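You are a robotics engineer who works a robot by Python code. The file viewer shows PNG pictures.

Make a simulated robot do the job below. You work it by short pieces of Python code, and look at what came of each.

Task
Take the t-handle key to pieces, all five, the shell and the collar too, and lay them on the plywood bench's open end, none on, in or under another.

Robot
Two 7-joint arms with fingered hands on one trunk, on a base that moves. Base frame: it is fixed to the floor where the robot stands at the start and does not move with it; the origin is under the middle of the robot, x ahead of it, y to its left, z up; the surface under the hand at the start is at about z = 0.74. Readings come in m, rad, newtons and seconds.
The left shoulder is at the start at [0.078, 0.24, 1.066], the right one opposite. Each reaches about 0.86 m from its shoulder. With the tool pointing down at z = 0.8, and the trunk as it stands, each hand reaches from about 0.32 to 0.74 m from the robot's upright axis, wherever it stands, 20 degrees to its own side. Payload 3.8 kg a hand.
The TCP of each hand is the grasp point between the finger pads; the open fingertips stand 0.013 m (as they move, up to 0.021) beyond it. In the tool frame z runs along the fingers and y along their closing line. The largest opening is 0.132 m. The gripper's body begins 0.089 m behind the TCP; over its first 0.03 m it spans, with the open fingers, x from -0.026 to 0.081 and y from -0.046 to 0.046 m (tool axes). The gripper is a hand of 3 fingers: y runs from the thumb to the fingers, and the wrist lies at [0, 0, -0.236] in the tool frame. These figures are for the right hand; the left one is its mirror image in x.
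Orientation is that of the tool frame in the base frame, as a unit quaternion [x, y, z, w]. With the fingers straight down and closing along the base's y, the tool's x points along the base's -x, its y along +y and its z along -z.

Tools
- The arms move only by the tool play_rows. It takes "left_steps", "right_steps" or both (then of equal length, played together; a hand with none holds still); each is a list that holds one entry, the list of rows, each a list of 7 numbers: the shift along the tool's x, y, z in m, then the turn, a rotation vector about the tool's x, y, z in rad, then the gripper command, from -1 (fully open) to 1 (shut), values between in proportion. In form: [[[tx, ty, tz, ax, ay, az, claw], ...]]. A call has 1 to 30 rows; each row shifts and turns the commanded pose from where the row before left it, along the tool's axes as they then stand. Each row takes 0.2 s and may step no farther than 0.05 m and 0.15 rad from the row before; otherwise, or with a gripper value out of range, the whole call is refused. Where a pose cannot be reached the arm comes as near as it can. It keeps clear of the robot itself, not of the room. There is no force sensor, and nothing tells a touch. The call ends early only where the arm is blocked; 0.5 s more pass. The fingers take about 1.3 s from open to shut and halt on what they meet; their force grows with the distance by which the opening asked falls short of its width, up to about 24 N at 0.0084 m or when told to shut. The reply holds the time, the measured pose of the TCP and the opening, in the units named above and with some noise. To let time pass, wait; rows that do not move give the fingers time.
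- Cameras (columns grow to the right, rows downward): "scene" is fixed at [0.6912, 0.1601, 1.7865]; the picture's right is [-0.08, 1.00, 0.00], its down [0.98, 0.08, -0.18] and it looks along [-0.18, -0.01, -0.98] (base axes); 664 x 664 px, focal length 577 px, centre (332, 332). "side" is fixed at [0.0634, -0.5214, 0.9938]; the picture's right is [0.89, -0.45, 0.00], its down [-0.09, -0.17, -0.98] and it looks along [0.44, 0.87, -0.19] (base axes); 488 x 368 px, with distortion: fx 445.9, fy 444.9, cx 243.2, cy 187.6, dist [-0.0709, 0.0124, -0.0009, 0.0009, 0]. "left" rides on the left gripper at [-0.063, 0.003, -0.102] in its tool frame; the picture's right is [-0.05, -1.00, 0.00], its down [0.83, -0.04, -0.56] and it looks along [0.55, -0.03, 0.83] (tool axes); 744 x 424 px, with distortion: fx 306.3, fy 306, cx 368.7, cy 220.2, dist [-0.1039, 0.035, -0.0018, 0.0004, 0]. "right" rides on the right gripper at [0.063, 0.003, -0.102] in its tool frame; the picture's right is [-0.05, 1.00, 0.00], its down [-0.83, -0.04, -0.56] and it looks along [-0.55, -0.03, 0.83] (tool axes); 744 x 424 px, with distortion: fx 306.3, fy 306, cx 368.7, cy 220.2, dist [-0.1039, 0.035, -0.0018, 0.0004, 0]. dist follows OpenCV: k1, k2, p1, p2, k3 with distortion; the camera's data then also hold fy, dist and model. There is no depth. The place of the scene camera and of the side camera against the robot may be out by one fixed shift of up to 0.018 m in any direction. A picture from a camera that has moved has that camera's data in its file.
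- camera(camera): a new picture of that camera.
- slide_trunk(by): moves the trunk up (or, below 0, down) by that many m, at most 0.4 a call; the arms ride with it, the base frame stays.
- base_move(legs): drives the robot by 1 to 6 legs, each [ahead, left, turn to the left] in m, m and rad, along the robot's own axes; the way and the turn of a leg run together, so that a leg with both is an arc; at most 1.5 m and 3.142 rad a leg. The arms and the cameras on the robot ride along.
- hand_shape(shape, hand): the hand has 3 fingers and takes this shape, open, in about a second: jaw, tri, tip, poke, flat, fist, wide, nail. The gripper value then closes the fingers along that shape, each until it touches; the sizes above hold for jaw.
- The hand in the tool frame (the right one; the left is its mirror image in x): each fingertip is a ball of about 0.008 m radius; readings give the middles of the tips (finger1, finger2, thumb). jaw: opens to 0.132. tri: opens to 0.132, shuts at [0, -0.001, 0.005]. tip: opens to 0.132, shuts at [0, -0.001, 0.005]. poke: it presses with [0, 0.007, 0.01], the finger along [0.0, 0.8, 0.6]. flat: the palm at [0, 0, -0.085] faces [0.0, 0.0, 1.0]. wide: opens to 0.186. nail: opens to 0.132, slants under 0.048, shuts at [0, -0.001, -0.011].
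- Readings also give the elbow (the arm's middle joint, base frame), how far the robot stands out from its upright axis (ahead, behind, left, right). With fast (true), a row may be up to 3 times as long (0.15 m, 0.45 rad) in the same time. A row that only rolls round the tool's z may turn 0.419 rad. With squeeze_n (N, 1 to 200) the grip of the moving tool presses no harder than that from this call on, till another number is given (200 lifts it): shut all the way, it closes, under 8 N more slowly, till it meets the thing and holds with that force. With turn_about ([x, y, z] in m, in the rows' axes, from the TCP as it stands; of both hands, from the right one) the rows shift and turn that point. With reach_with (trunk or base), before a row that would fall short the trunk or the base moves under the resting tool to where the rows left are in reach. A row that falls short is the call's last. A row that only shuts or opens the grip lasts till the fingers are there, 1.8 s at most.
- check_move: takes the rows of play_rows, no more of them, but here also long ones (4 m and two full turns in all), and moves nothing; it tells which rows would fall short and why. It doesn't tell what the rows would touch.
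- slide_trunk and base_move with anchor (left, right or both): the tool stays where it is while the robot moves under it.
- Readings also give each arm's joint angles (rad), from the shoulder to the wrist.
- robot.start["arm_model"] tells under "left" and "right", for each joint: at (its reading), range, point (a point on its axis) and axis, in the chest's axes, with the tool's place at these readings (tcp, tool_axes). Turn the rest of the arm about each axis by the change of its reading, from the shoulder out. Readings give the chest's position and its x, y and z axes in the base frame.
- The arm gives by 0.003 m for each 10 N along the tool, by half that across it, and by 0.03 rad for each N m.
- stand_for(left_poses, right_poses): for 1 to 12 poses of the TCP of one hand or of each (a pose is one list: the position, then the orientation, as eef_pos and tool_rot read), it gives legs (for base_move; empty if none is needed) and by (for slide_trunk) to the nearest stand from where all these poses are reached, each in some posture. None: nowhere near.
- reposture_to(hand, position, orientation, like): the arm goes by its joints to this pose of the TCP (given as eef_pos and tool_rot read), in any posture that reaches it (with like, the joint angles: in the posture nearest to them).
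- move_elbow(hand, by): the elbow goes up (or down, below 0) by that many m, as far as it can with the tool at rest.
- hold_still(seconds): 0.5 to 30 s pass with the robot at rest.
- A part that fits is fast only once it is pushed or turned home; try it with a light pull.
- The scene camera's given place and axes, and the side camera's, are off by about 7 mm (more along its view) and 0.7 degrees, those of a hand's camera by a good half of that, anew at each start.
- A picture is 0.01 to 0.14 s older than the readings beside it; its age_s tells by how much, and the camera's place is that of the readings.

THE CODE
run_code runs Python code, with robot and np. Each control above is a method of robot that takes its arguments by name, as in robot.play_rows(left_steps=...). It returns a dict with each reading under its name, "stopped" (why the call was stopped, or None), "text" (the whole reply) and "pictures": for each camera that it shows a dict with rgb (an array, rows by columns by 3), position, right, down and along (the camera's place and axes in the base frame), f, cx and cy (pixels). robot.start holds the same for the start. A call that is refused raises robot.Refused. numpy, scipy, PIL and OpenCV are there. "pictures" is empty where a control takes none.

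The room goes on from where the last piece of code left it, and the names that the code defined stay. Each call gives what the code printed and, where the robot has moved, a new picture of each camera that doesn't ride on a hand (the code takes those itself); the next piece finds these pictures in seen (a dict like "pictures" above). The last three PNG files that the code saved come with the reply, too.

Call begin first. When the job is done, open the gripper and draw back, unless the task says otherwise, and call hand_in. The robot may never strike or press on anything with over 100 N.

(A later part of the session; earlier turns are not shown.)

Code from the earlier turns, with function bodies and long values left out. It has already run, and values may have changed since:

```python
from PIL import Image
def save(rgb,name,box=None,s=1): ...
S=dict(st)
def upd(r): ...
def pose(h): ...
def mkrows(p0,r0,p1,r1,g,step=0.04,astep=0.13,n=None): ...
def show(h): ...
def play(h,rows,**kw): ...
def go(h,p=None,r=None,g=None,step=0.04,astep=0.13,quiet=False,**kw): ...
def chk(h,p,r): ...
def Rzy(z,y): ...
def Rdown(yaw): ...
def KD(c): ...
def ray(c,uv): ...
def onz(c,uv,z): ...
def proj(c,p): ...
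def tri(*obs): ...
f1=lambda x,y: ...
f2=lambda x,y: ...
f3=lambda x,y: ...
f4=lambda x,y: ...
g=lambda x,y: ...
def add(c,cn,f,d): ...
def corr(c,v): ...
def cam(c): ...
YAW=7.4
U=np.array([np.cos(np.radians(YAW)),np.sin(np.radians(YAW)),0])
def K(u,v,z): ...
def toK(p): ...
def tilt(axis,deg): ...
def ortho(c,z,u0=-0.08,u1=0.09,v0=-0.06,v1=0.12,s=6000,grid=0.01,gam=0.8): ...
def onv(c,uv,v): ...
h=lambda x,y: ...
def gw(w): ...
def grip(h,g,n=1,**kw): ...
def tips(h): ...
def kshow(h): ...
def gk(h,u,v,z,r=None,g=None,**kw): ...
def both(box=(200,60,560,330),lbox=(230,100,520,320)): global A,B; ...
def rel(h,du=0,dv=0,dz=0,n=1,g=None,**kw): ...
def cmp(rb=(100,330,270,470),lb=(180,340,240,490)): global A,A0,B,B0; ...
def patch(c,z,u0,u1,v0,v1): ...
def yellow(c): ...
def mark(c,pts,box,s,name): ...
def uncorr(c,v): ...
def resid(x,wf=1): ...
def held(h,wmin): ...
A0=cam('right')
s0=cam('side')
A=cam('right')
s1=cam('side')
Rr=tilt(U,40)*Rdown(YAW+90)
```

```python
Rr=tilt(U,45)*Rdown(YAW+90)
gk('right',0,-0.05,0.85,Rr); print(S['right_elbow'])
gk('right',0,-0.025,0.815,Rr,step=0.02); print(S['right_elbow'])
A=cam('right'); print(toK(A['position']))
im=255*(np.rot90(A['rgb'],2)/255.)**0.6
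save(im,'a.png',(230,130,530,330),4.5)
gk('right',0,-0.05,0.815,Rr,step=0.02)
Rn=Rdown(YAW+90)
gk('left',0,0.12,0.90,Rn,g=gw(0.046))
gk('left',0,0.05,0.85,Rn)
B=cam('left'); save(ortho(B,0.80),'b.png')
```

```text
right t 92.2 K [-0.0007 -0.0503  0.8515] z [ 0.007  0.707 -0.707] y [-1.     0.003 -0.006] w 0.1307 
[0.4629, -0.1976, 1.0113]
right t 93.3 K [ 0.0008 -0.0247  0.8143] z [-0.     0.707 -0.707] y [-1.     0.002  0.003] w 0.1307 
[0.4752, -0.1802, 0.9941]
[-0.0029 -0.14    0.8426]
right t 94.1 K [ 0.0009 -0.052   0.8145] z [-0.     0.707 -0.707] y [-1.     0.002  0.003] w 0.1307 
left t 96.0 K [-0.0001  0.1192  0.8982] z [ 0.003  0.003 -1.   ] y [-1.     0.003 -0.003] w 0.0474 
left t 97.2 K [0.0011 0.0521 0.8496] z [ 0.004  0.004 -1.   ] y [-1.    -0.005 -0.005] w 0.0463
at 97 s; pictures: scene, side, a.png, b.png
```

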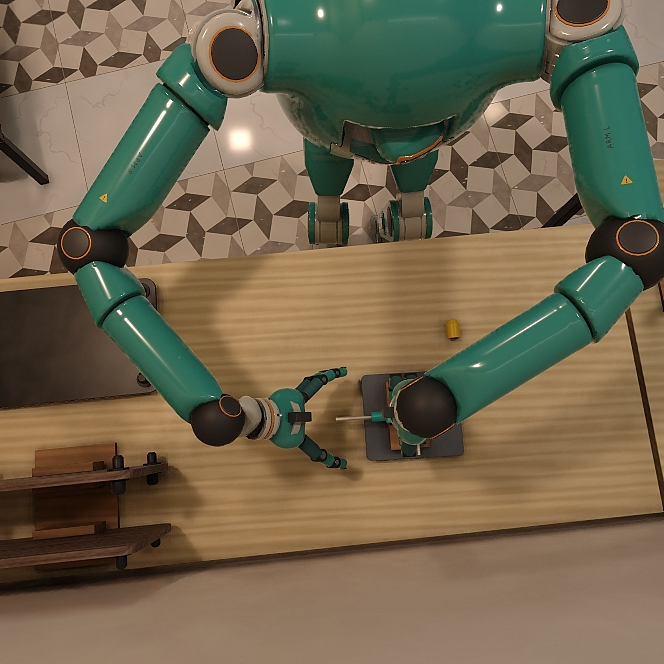

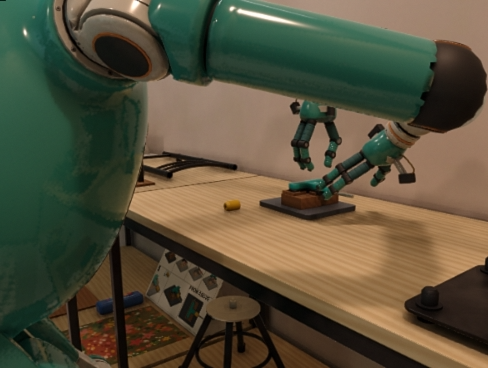

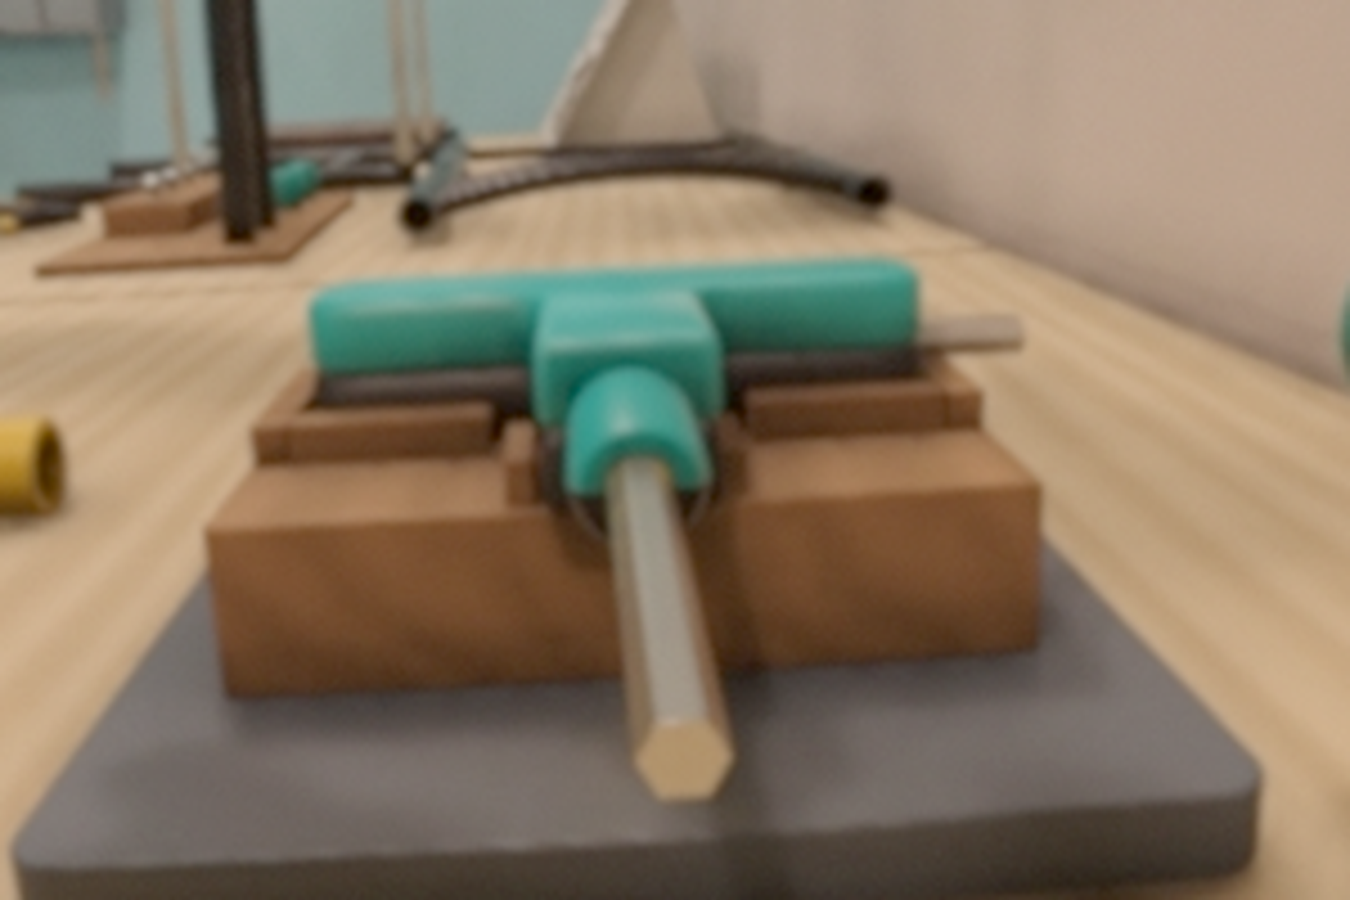

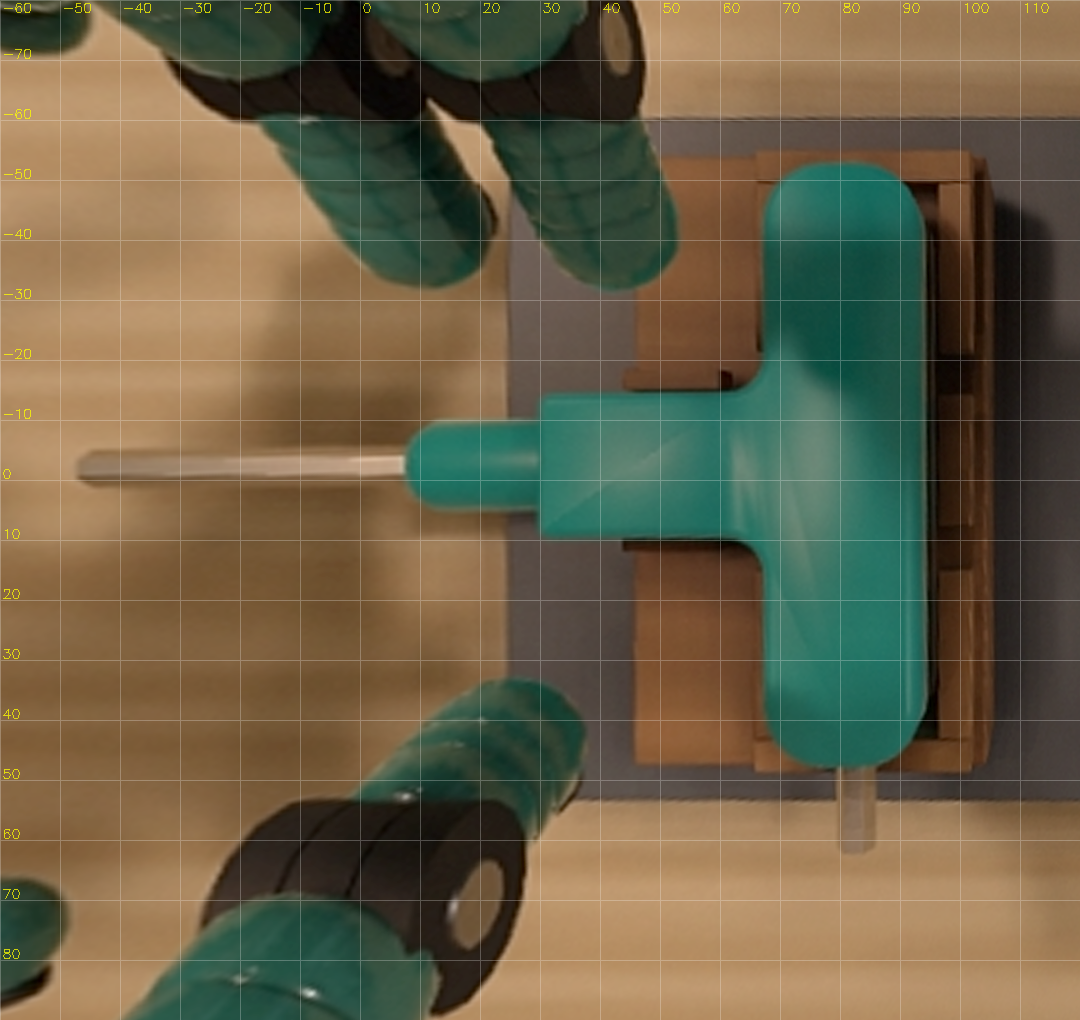

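```python
gk('left',-0.001,0.050,0.82,Rn,step=0.015)
gk('left',-0.001,0.050,0.804,Rn,step=0.008); print(tips('left'))
def low(c,box=(260,130,490,290),s=5,gam=0.65):
    im=255*(np.rot90(c['rgb'],2)/255.)**gam
    return np.array(Image.fromarray(im.astype(np.uint8)).crop(box).resize((int((box[2]-box[0])*s),int((box[3]-box[1])*s)),Image.LANCZOS))
A=cam('right'); B=cam('left')
save(low(A),'a.png'); save(B['rgb'],'b.png',(220,40,540,300),3.5)
```

```text
left t 98.6 K [-0.0008  0.0488  0.8212] z [-0.008 -0.007 -1.   ] y [-1.     0.003  0.008] w 0.0463 
left t 99.6 K [-0.0022  0.0514  0.8048] z [ 0.     0.003 -1.   ] y [-1.     0.003 -0.   ] w 0.0465 
[[-0.0329  0.0635  0.7999]
 [-0.0324  0.0393  0.7996]
 [ 0.0297  0.0511  0.8012]]
at 100 s; pictures: scene, side, a.png, b.png
```

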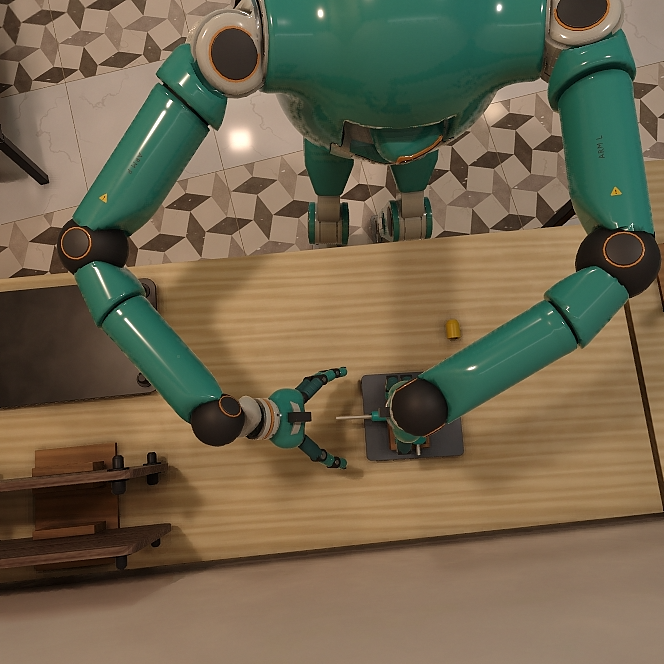

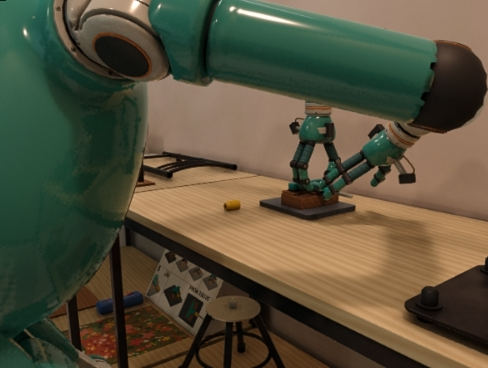

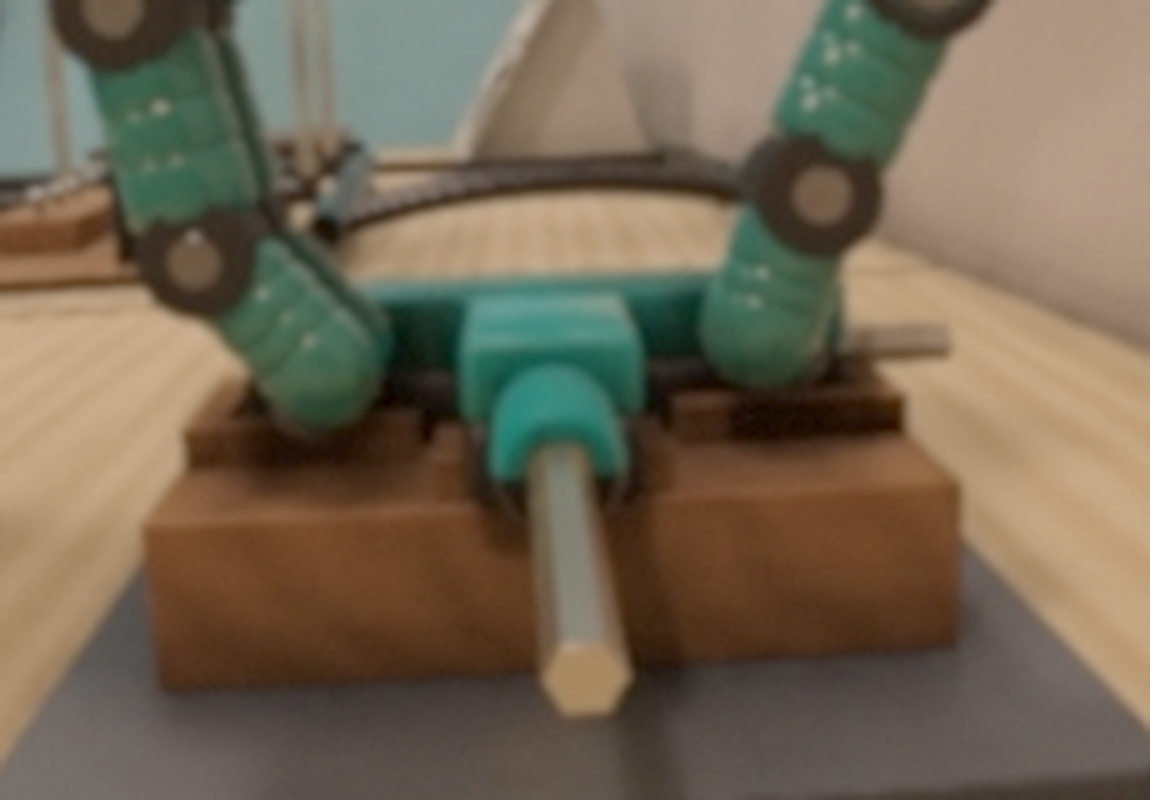

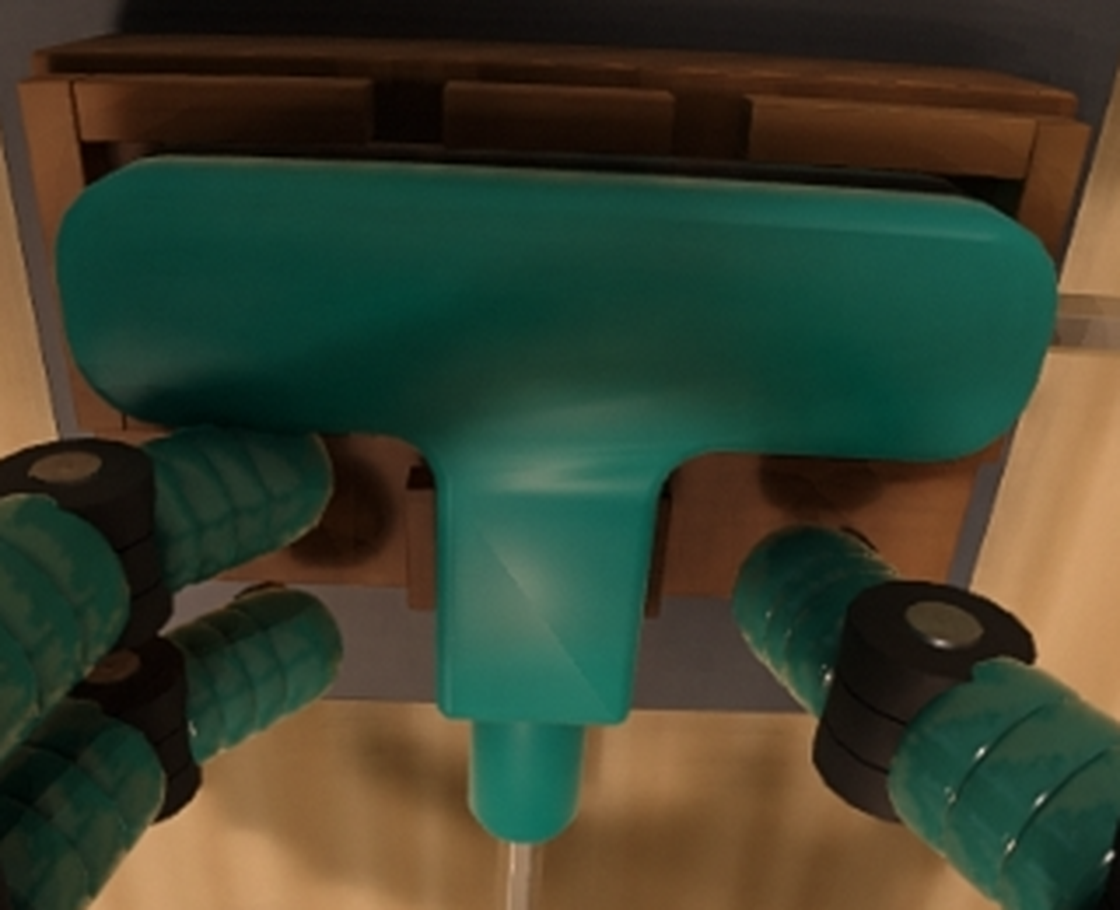

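```python
rel('left',dv=-0.002,dz=-0.002,du=0.0005,n=2)
grip('left',1.0,squeeze_n=12); kshow('left')
A0=cam('right'); B0=cam('left')
rel('left',dz=0.005,n=4)
A=cam('right'); B=cam('left')
save(np.vstack([low(x,(280,160,470,260),6) for x in (A0,A)]),'a.png'); save(B['rgb'],'b.png',(220,40,540,300),3.5)
```

```text
left t 100.4 K [-0.0009  0.0486  0.8017] z [ 0.     0.003 -1.   ] y [-1.     0.003 -0.   ] w 0.0465 
left w 0.0212 tips [[-0.0117, 0.018, 0.005], [0.0123, 0.0186, 0.0051], [-0.0003, -0.0176, 0.0041]]
left t 102.2 K [-0.001   0.0484  0.8016] z [ 0.     0.003 -1.   ] y [-1.     0.003 -0.   ] w 0.0212 
left t 103.3 K [0.     0.0492 0.8069] z [ 0.002  0.001 -1.   ] y [-1.     0.003 -0.002] w 0.0208
at 103 s; pictures: scene, side, a.png, b.png
```

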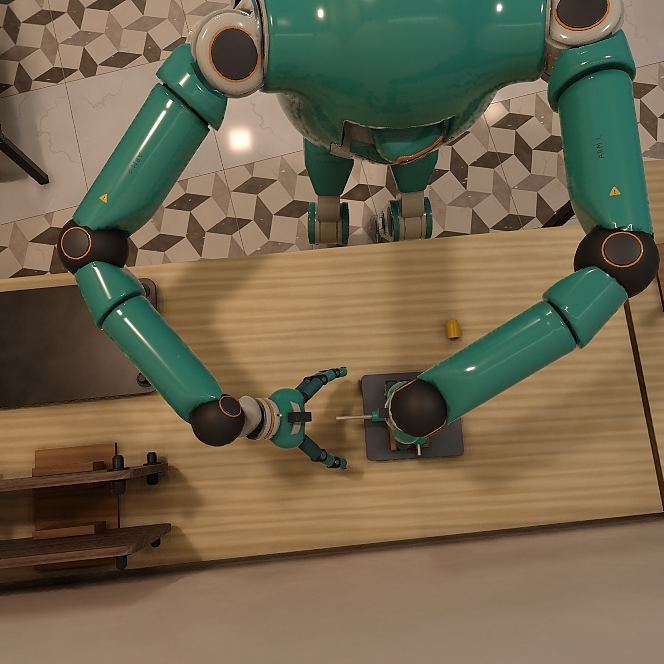

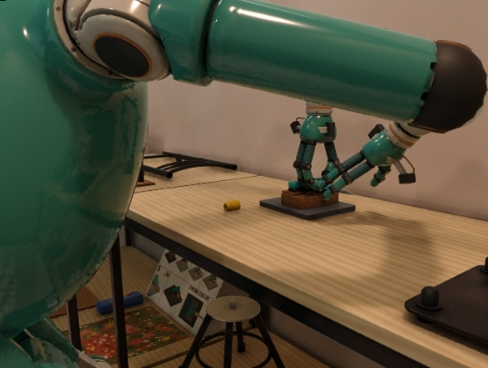

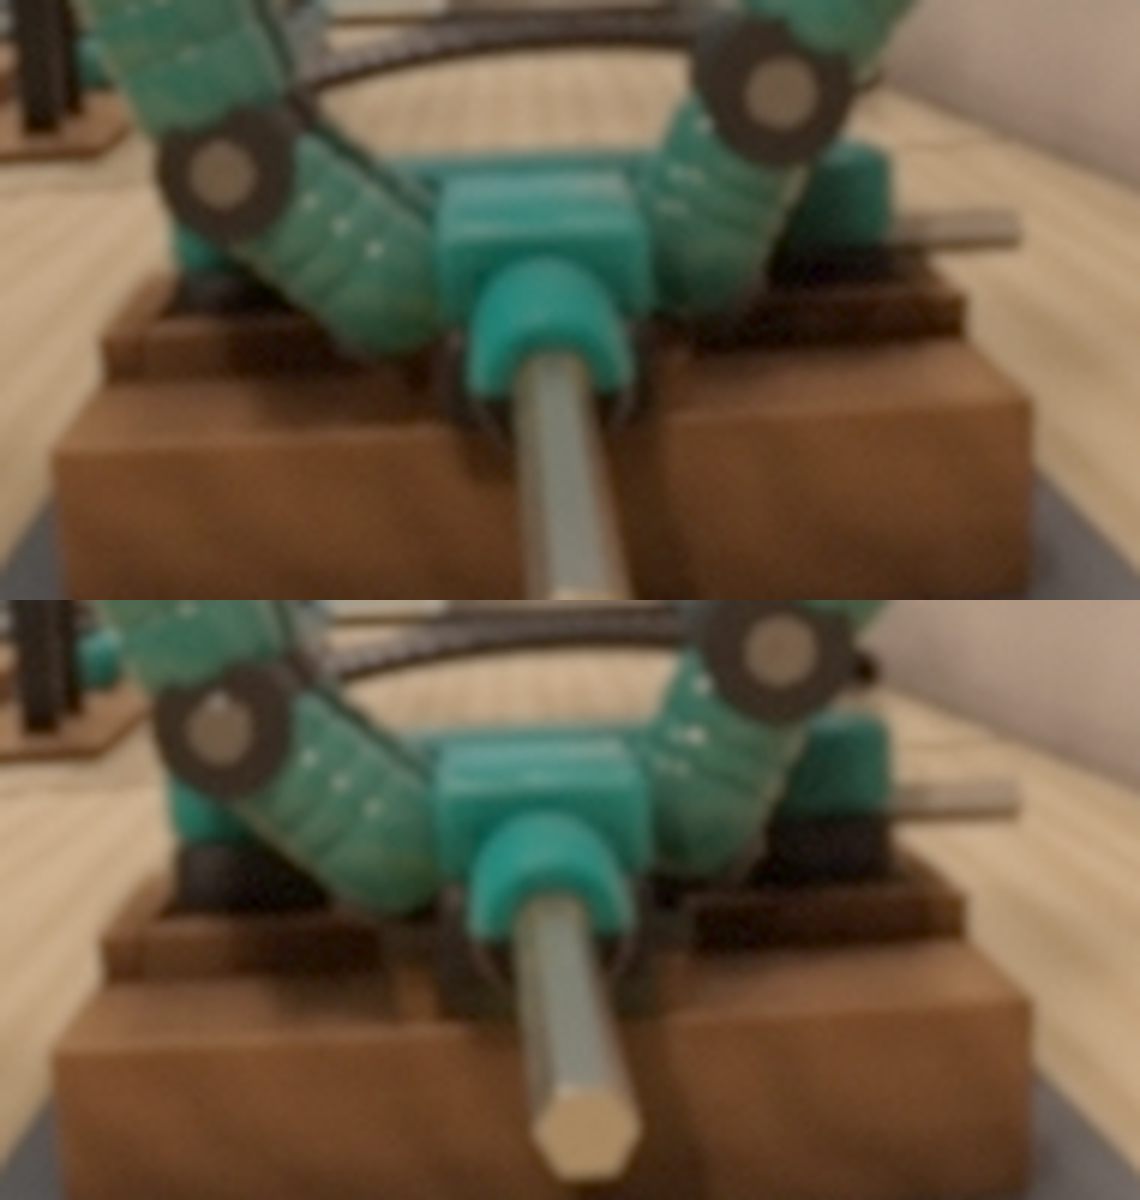

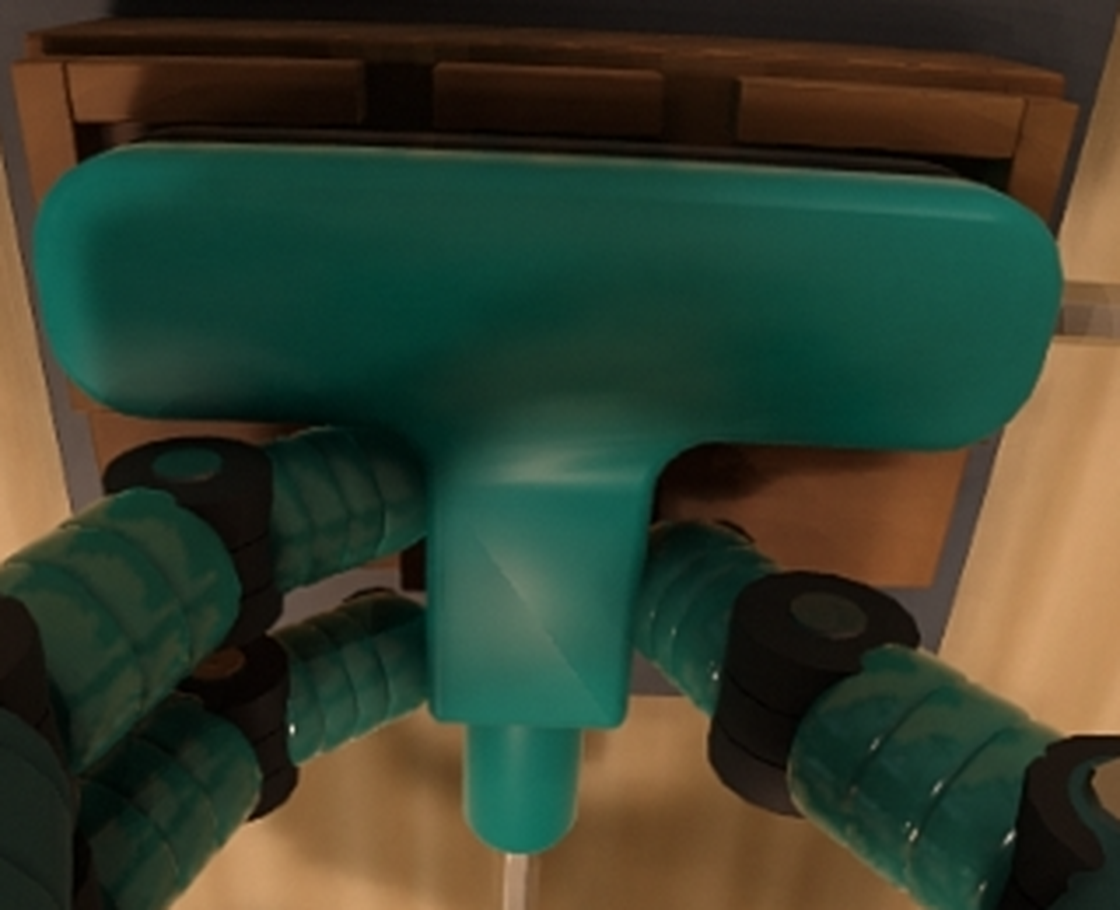

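```python
rel('left',dz=-0.005,n=4)
grip('left',gw(0.034))
rel('left',dz=0.0027,n=1)
grip('left',1.0,squeeze_n=5); kshow('left')
A0=cam('right'); B0=cam('left')
rel('left',dz=0.005,n=4)
A=cam('right'); B=cam('left')
save(np.vstack([low(x,(280,160,470,260),6) for x in (A0,A)]),'a.png')
```

```text
left t 104.4 K [0.0005 0.0479 0.8019] z [ 0.     0.003 -1.   ] y [-1.     0.003 -0.   ] w 0.0208 
left w 0.034 tips [[-0.0121, 0.0252, 0.0045], [0.0116, 0.0247, 0.0057], [-0.0003, -0.0262, 0.0039]]
left t 106.0 K [-0.001  0.049  0.805] z [ 0.     0.003 -1.   ] y [-1.     0.003 -0.   ] w 0.034 
left w 0.0215 tips [[-0.0117, 0.0188, 0.0045], [0.0118, 0.0196, 0.0049], [0.0003, -0.0179, 0.0041]]
left t 107.1 K [-0.001   0.049   0.8047] z [ 0.     0.003 -1.   ] y [-1.     0.003 -0.   ] w 0.0215 
left t 108.3 K [-0.0002  0.0488  0.8088] z [ 0.     0.003 -1.   ] y [-1.     0.003 -0.   ] w 0.0202
at 108 s; pictures: scene, side, a.png
```

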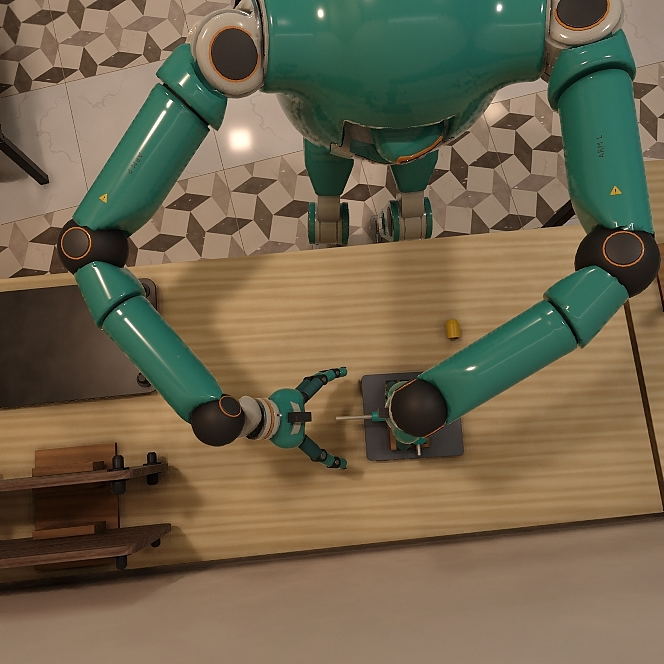

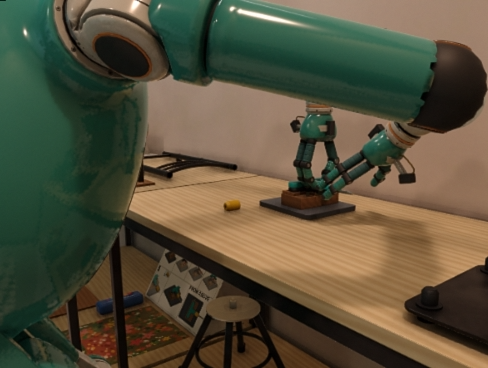

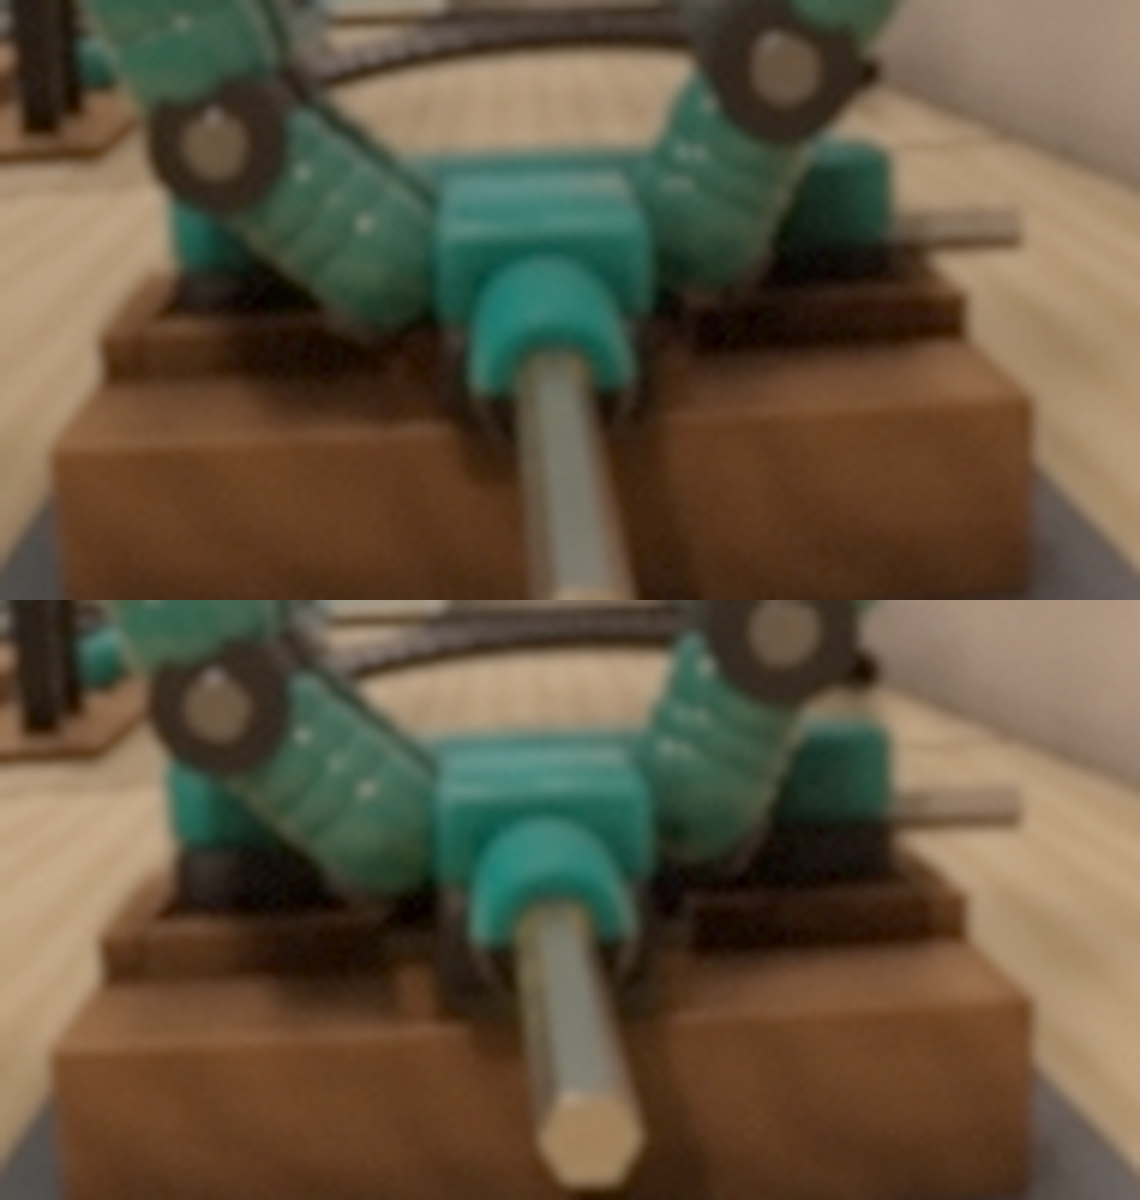

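```python
rel('left',dz=-0.0045,n=4)
grip('left',gw(0.034))
rel('left',dz=-0.0055,n=2)
grip('left',1.0,squeeze_n=14); kshow('left')
rel('left',dz=0.012,n=4)
rel('left',dz=0.035,dv=0.01,n=6)
A=cam('right'); B=cam('left'); sdc=cam('side')
save(low(A,(260,70,490,290),5,0.55),'a.png'); save(sdc['rgb'],'b.png',(270,130,370,220),10)
```

```text
left t 109.6 K [-0.0011  0.0485  0.8068] z [ 0.     0.003 -1.   ] y [-1.     0.003 -0.   ] w 0.0202 
left w 0.033 tips [[-0.0116, 0.0249, 0.0059], [0.0116, 0.0253, 0.0049], [0.0003, -0.0257, 0.004]]
left t 111.6 K [0.0006 0.0495 0.8025] z [ 0.     0.003 -1.   ] y [-1.     0.003 -0.   ] w 0.033 
left w 0.0193 tips [[-0.0118, 0.0171, 0.0052], [0.0118, 0.0187, 0.0055], [0.0006, -0.0183, 0.0045]]
left t 113.1 K [-0.0012  0.0486  0.8005] z [ 0.     0.003 -1.   ] y [-1.     0.003 -0.   ] w 0.0193 
left t 114.2 K [-0.0015  0.0493  0.8114] z [ 0.     0.003 -1.   ] y [-1.     0.003 -0.   ] w 0.0193 
left t 115.9 K [0.0001 0.0584 0.8459] z [ 0.002  0.001 -1.   ] y [-1.     0.003 -0.002] w 0.0193
at 116 s; pictures: scene, side, a.png, b.png
```

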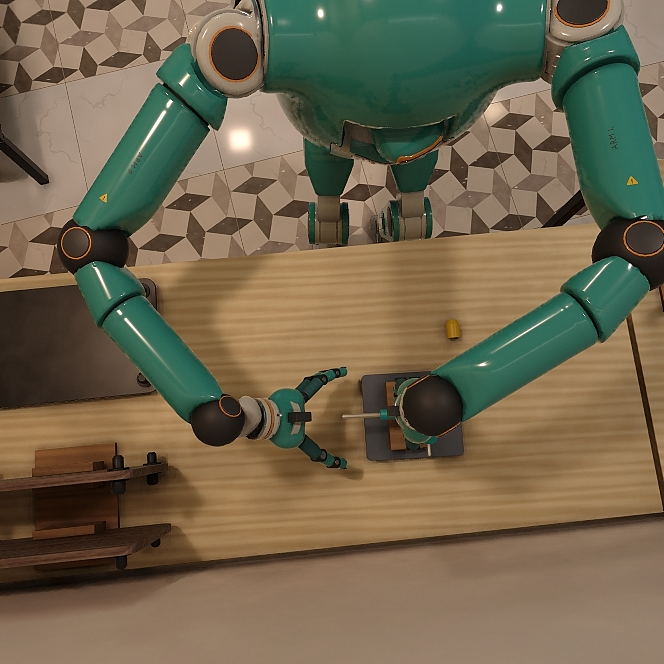

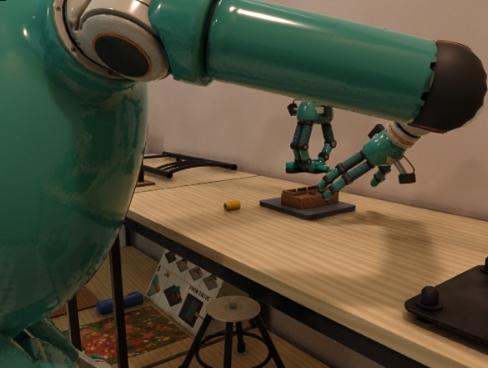

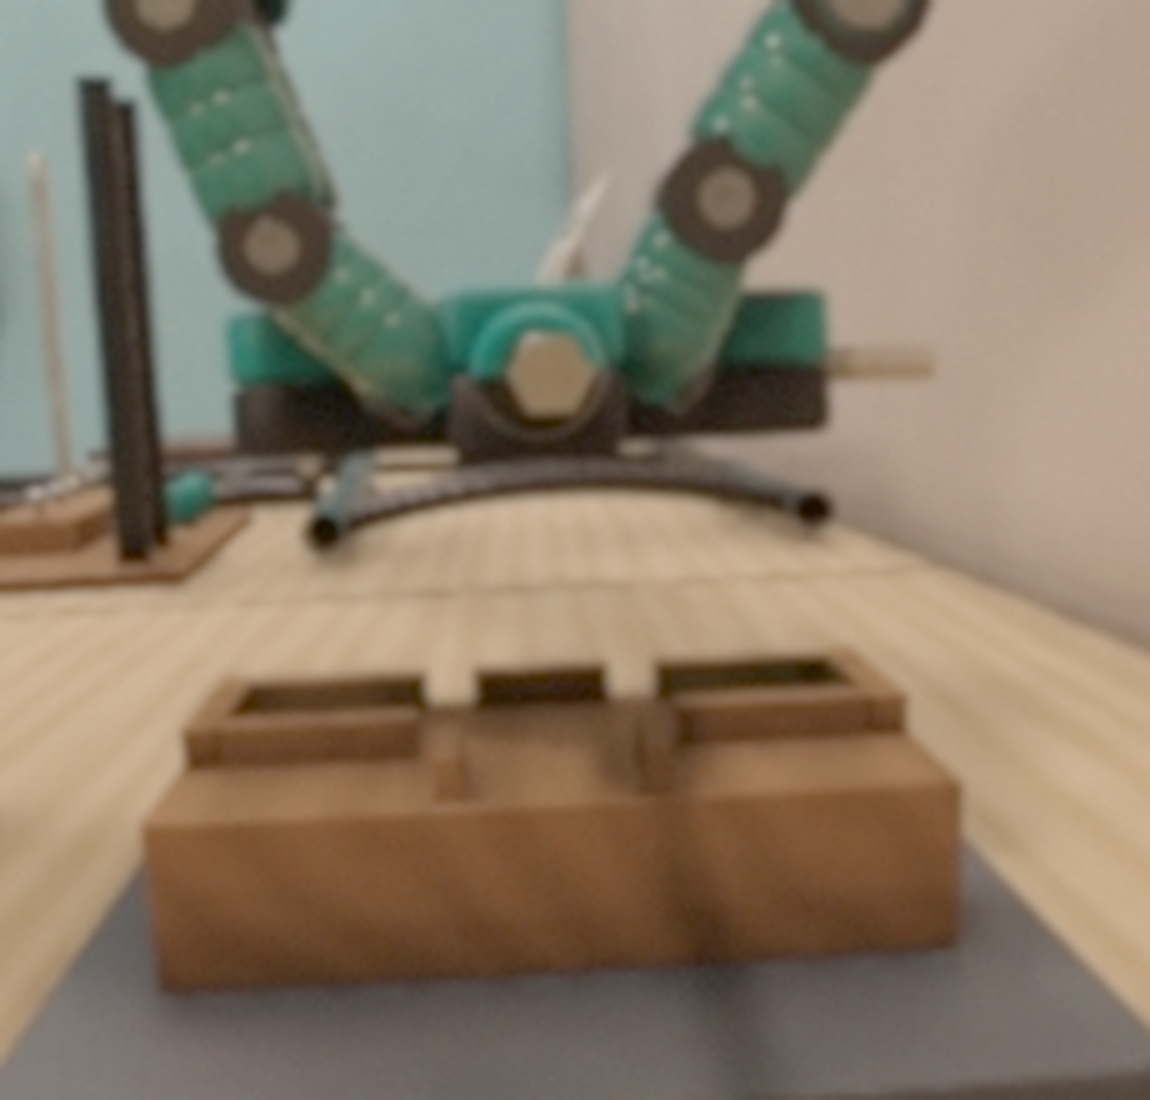

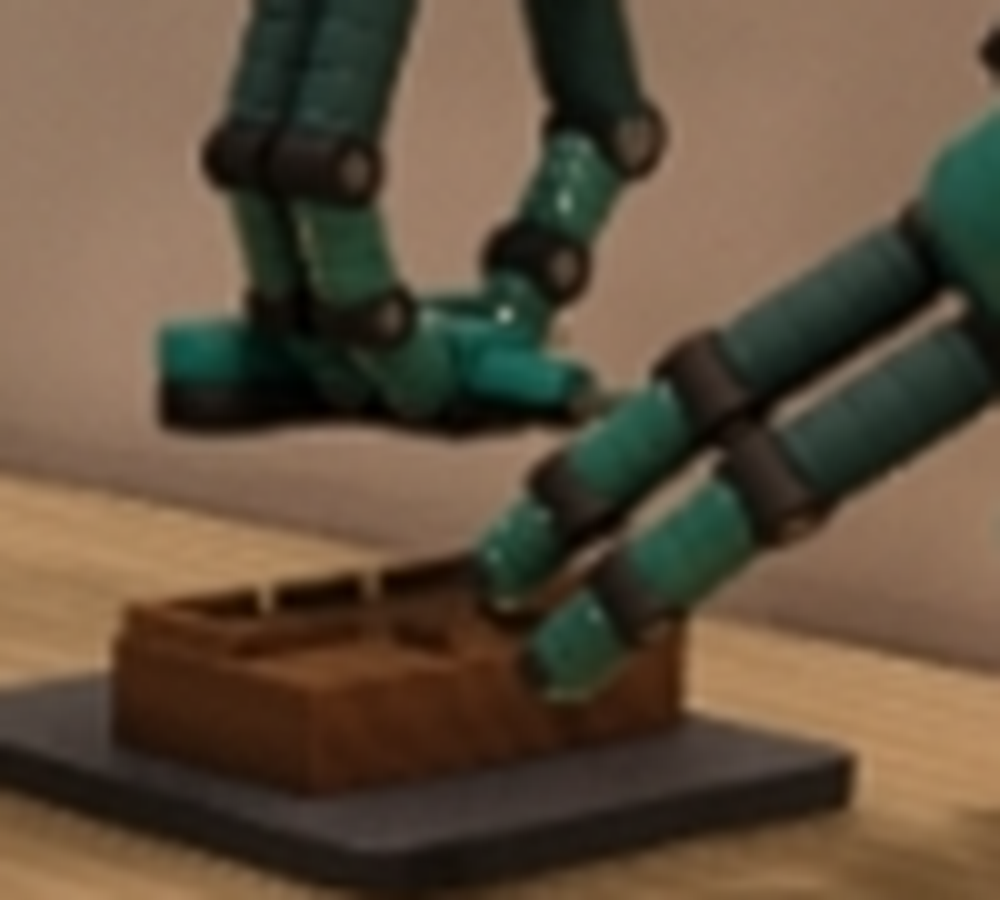

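```python
rel('left',dz=0.05,dv=-0.015,n=6); held('left',0.015)
A=cam('right'); B=cam('left')
save(low(A,(240,20,510,200),5,0.45),'a.png'); save(B['rgb'],'b.png',(220,0,540,300),3)
```

```text
left t 117.4 K [-0.0005  0.0427  0.8972] z [ 0.     0.003 -1.   ] y [-1.     0.003 -0.   ] w 0.0193
at 117 s; pictures: scene, side, a.png, b.png
```

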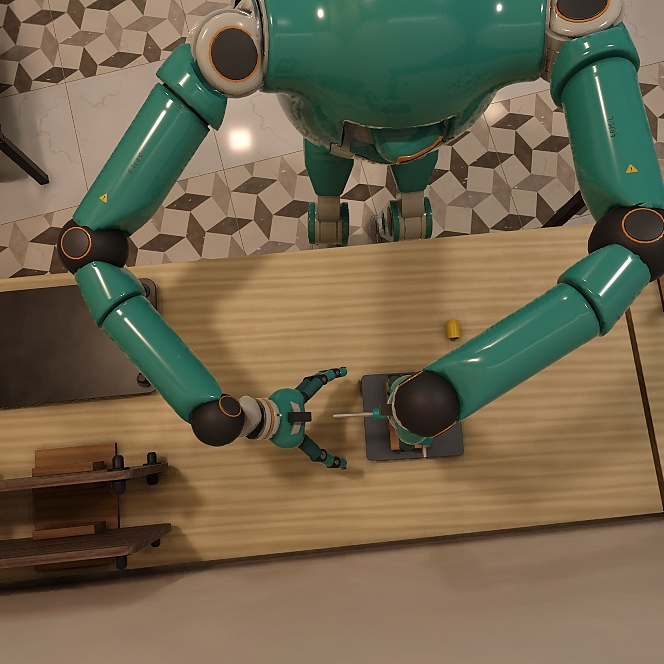

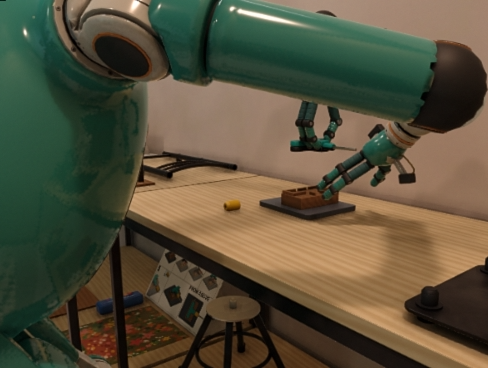

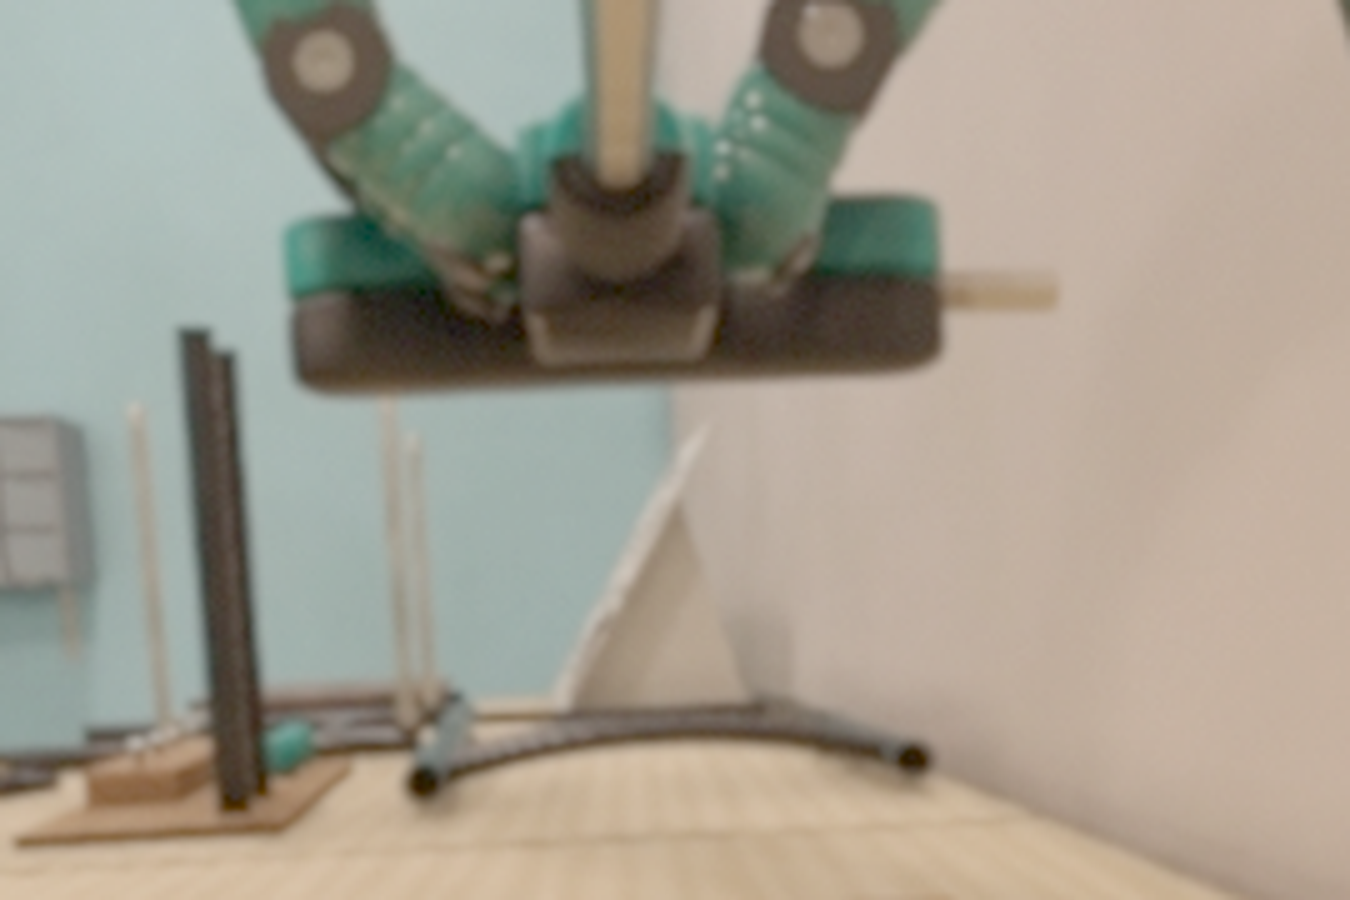

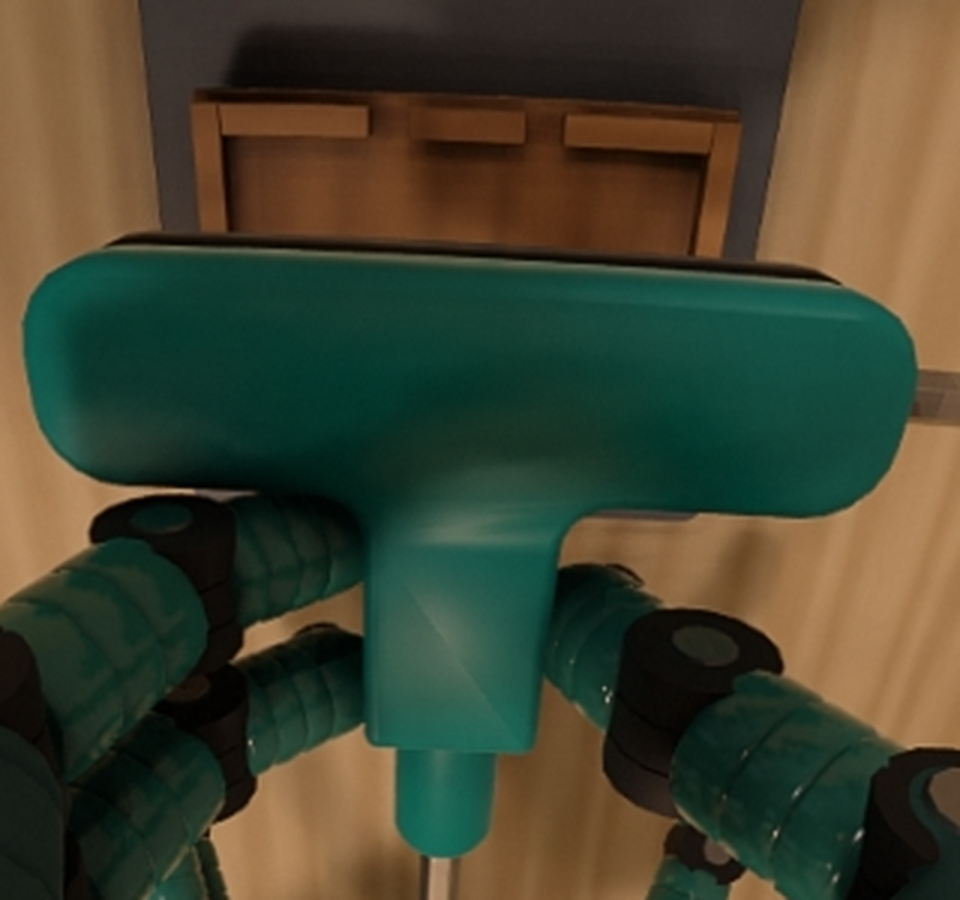

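```python
gk('right',0,-0.12,0.85,Rr)
chk('right',K(-0.16,-0.015,0.77),Rr)
chk('left',K(-0.16,0.03,0.76),Rn)
gk('right',-0.16,-0.12,0.83,Rr)
gk('left',-0.16,0.03,0.86,Rn,step=0.02); held('left',0.015)
gk('left',-0.16,0.03,0.785,Rn,step=0.015); held('left',0.015)
gk('right',-0.16,-0.07,0.785,Rr,step=0.02); print(S['right_elbow'],S['left_elbow'])
A=cam('right'); save(low(A,(260,130,490,290),5,0.6),'a.png')
```

```text
right t 118.2 K [ 0.0003 -0.1213  0.8483] z [-0.     0.707 -0.707] y [-1.    -0.003 -0.003] w 0.1307 
every row is in reach
right fingertips at the last pose, as now bent (base frame): [[0.431, 0.171, 0.76], [0.429, 0.188, 0.777], [0.577, 0.198, 0.769]]
every row is in reach
left fingertips at the last pose, as now bent (base frame): [[0.477, 0.239, 0.754], [0.48, 0.215, 0.754], [0.514, 0.232, 0.755]]
right t 119.7 K [-0.1592 -0.1175  0.8318] z [ 0.     0.707 -0.707] y [-1.    -0.002 -0.002] w 0.1307 
left t 121.8 K [-0.1603  0.0312  0.8609] z [-0.003  0.003 -1.   ] y [-1.    -0.005  0.003] w 0.0193 
left t 123.5 K [-0.1584  0.0288  0.7839] z [ 0.003 -0.003 -1.   ] y [-1.     0.003 -0.003] w 0.0193 
right t 124.6 K [-0.1589 -0.071   0.7844] z [ 0.001  0.706 -0.708] y [-1.     0.003  0.001] w 0.1307 
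[0.382, -0.2879, 1.0242] [0.4594, 0.5103, 1.1173]
at 125 s; pictures: scene, side, a.png
```

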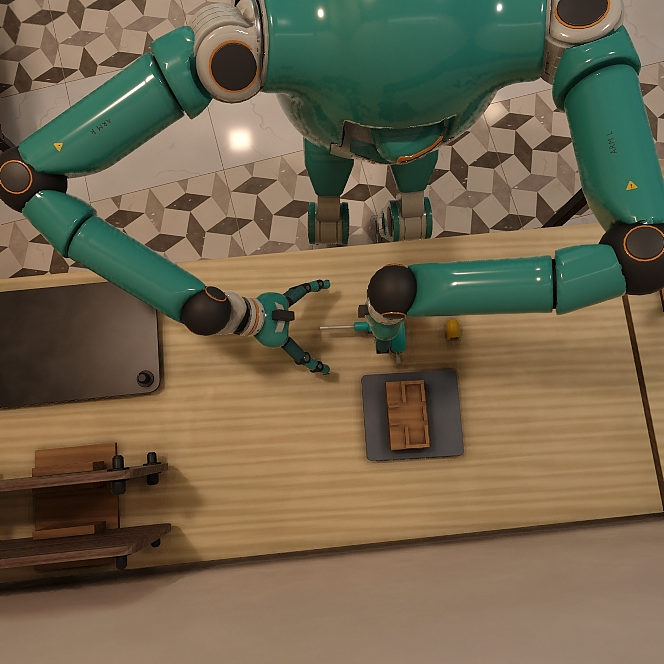

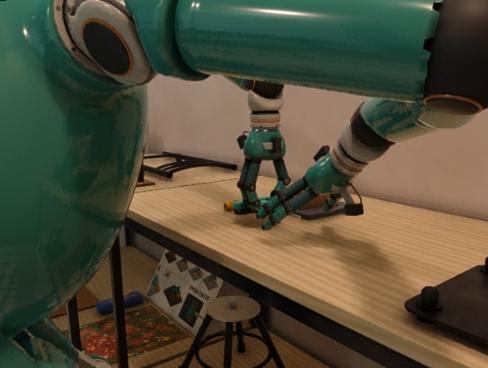

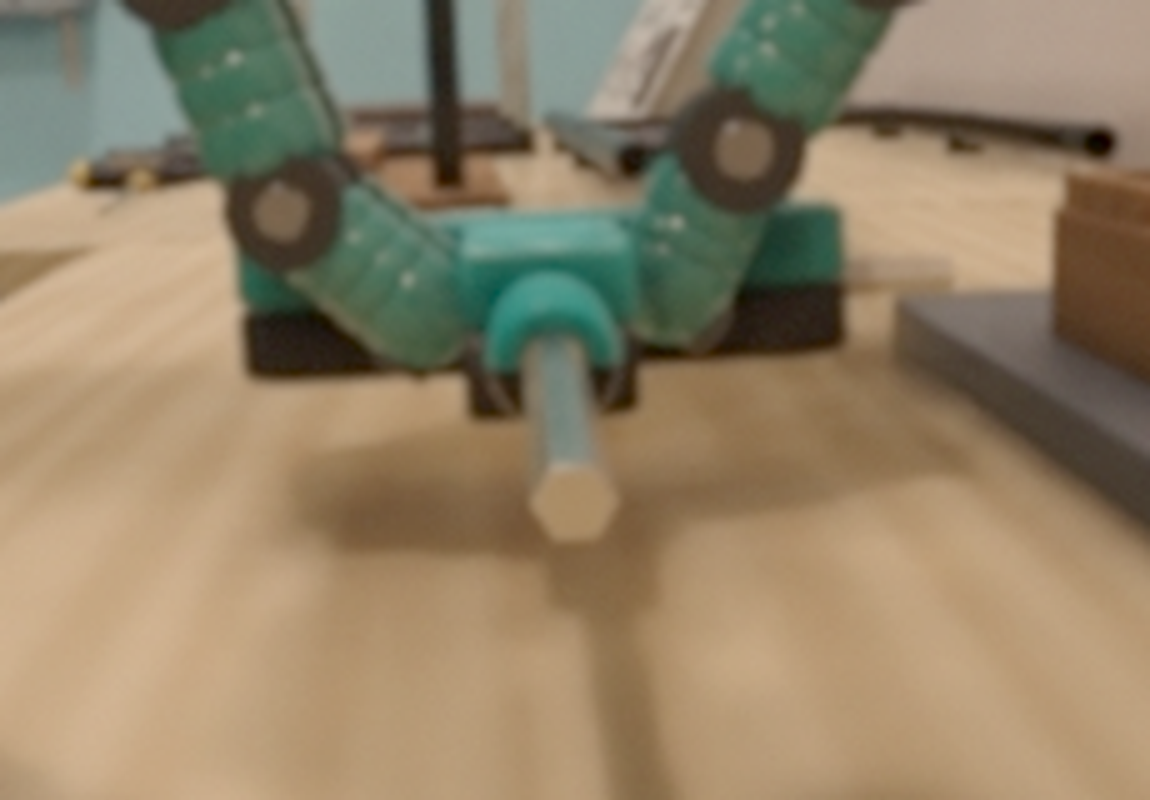

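```python
ims=[]
rel('left',dz=-0.020,n=6); ims.append(cam('right'))
rel('left',dz=-0.003,n=2); ims.append(cam('right'))
rel('left',dz=-0.003,n=2); ims.append(cam('right'))
save(np.vstack([low(x,(290,200,460,270),6) for x in ims]),'a.png')
```

```text
left t 126.1 K [-0.1584  0.0295  0.7635] z [ 0.003 -0.003 -1.   ] y [-1.     0.003 -0.003] w 0.0193 
left t 126.9 K [-0.159   0.0297  0.7614] z [ 0.003 -0.003 -1.   ] y [-1.     0.003 -0.003] w 0.0193 
left t 127.3 K [-0.1584  0.0294  0.7603] z [ 0.003 -0.003 -1.   ] y [-1.     0.003 -0.003] w 0.0194
at 127 s; pictures: scene, side, a.png
```

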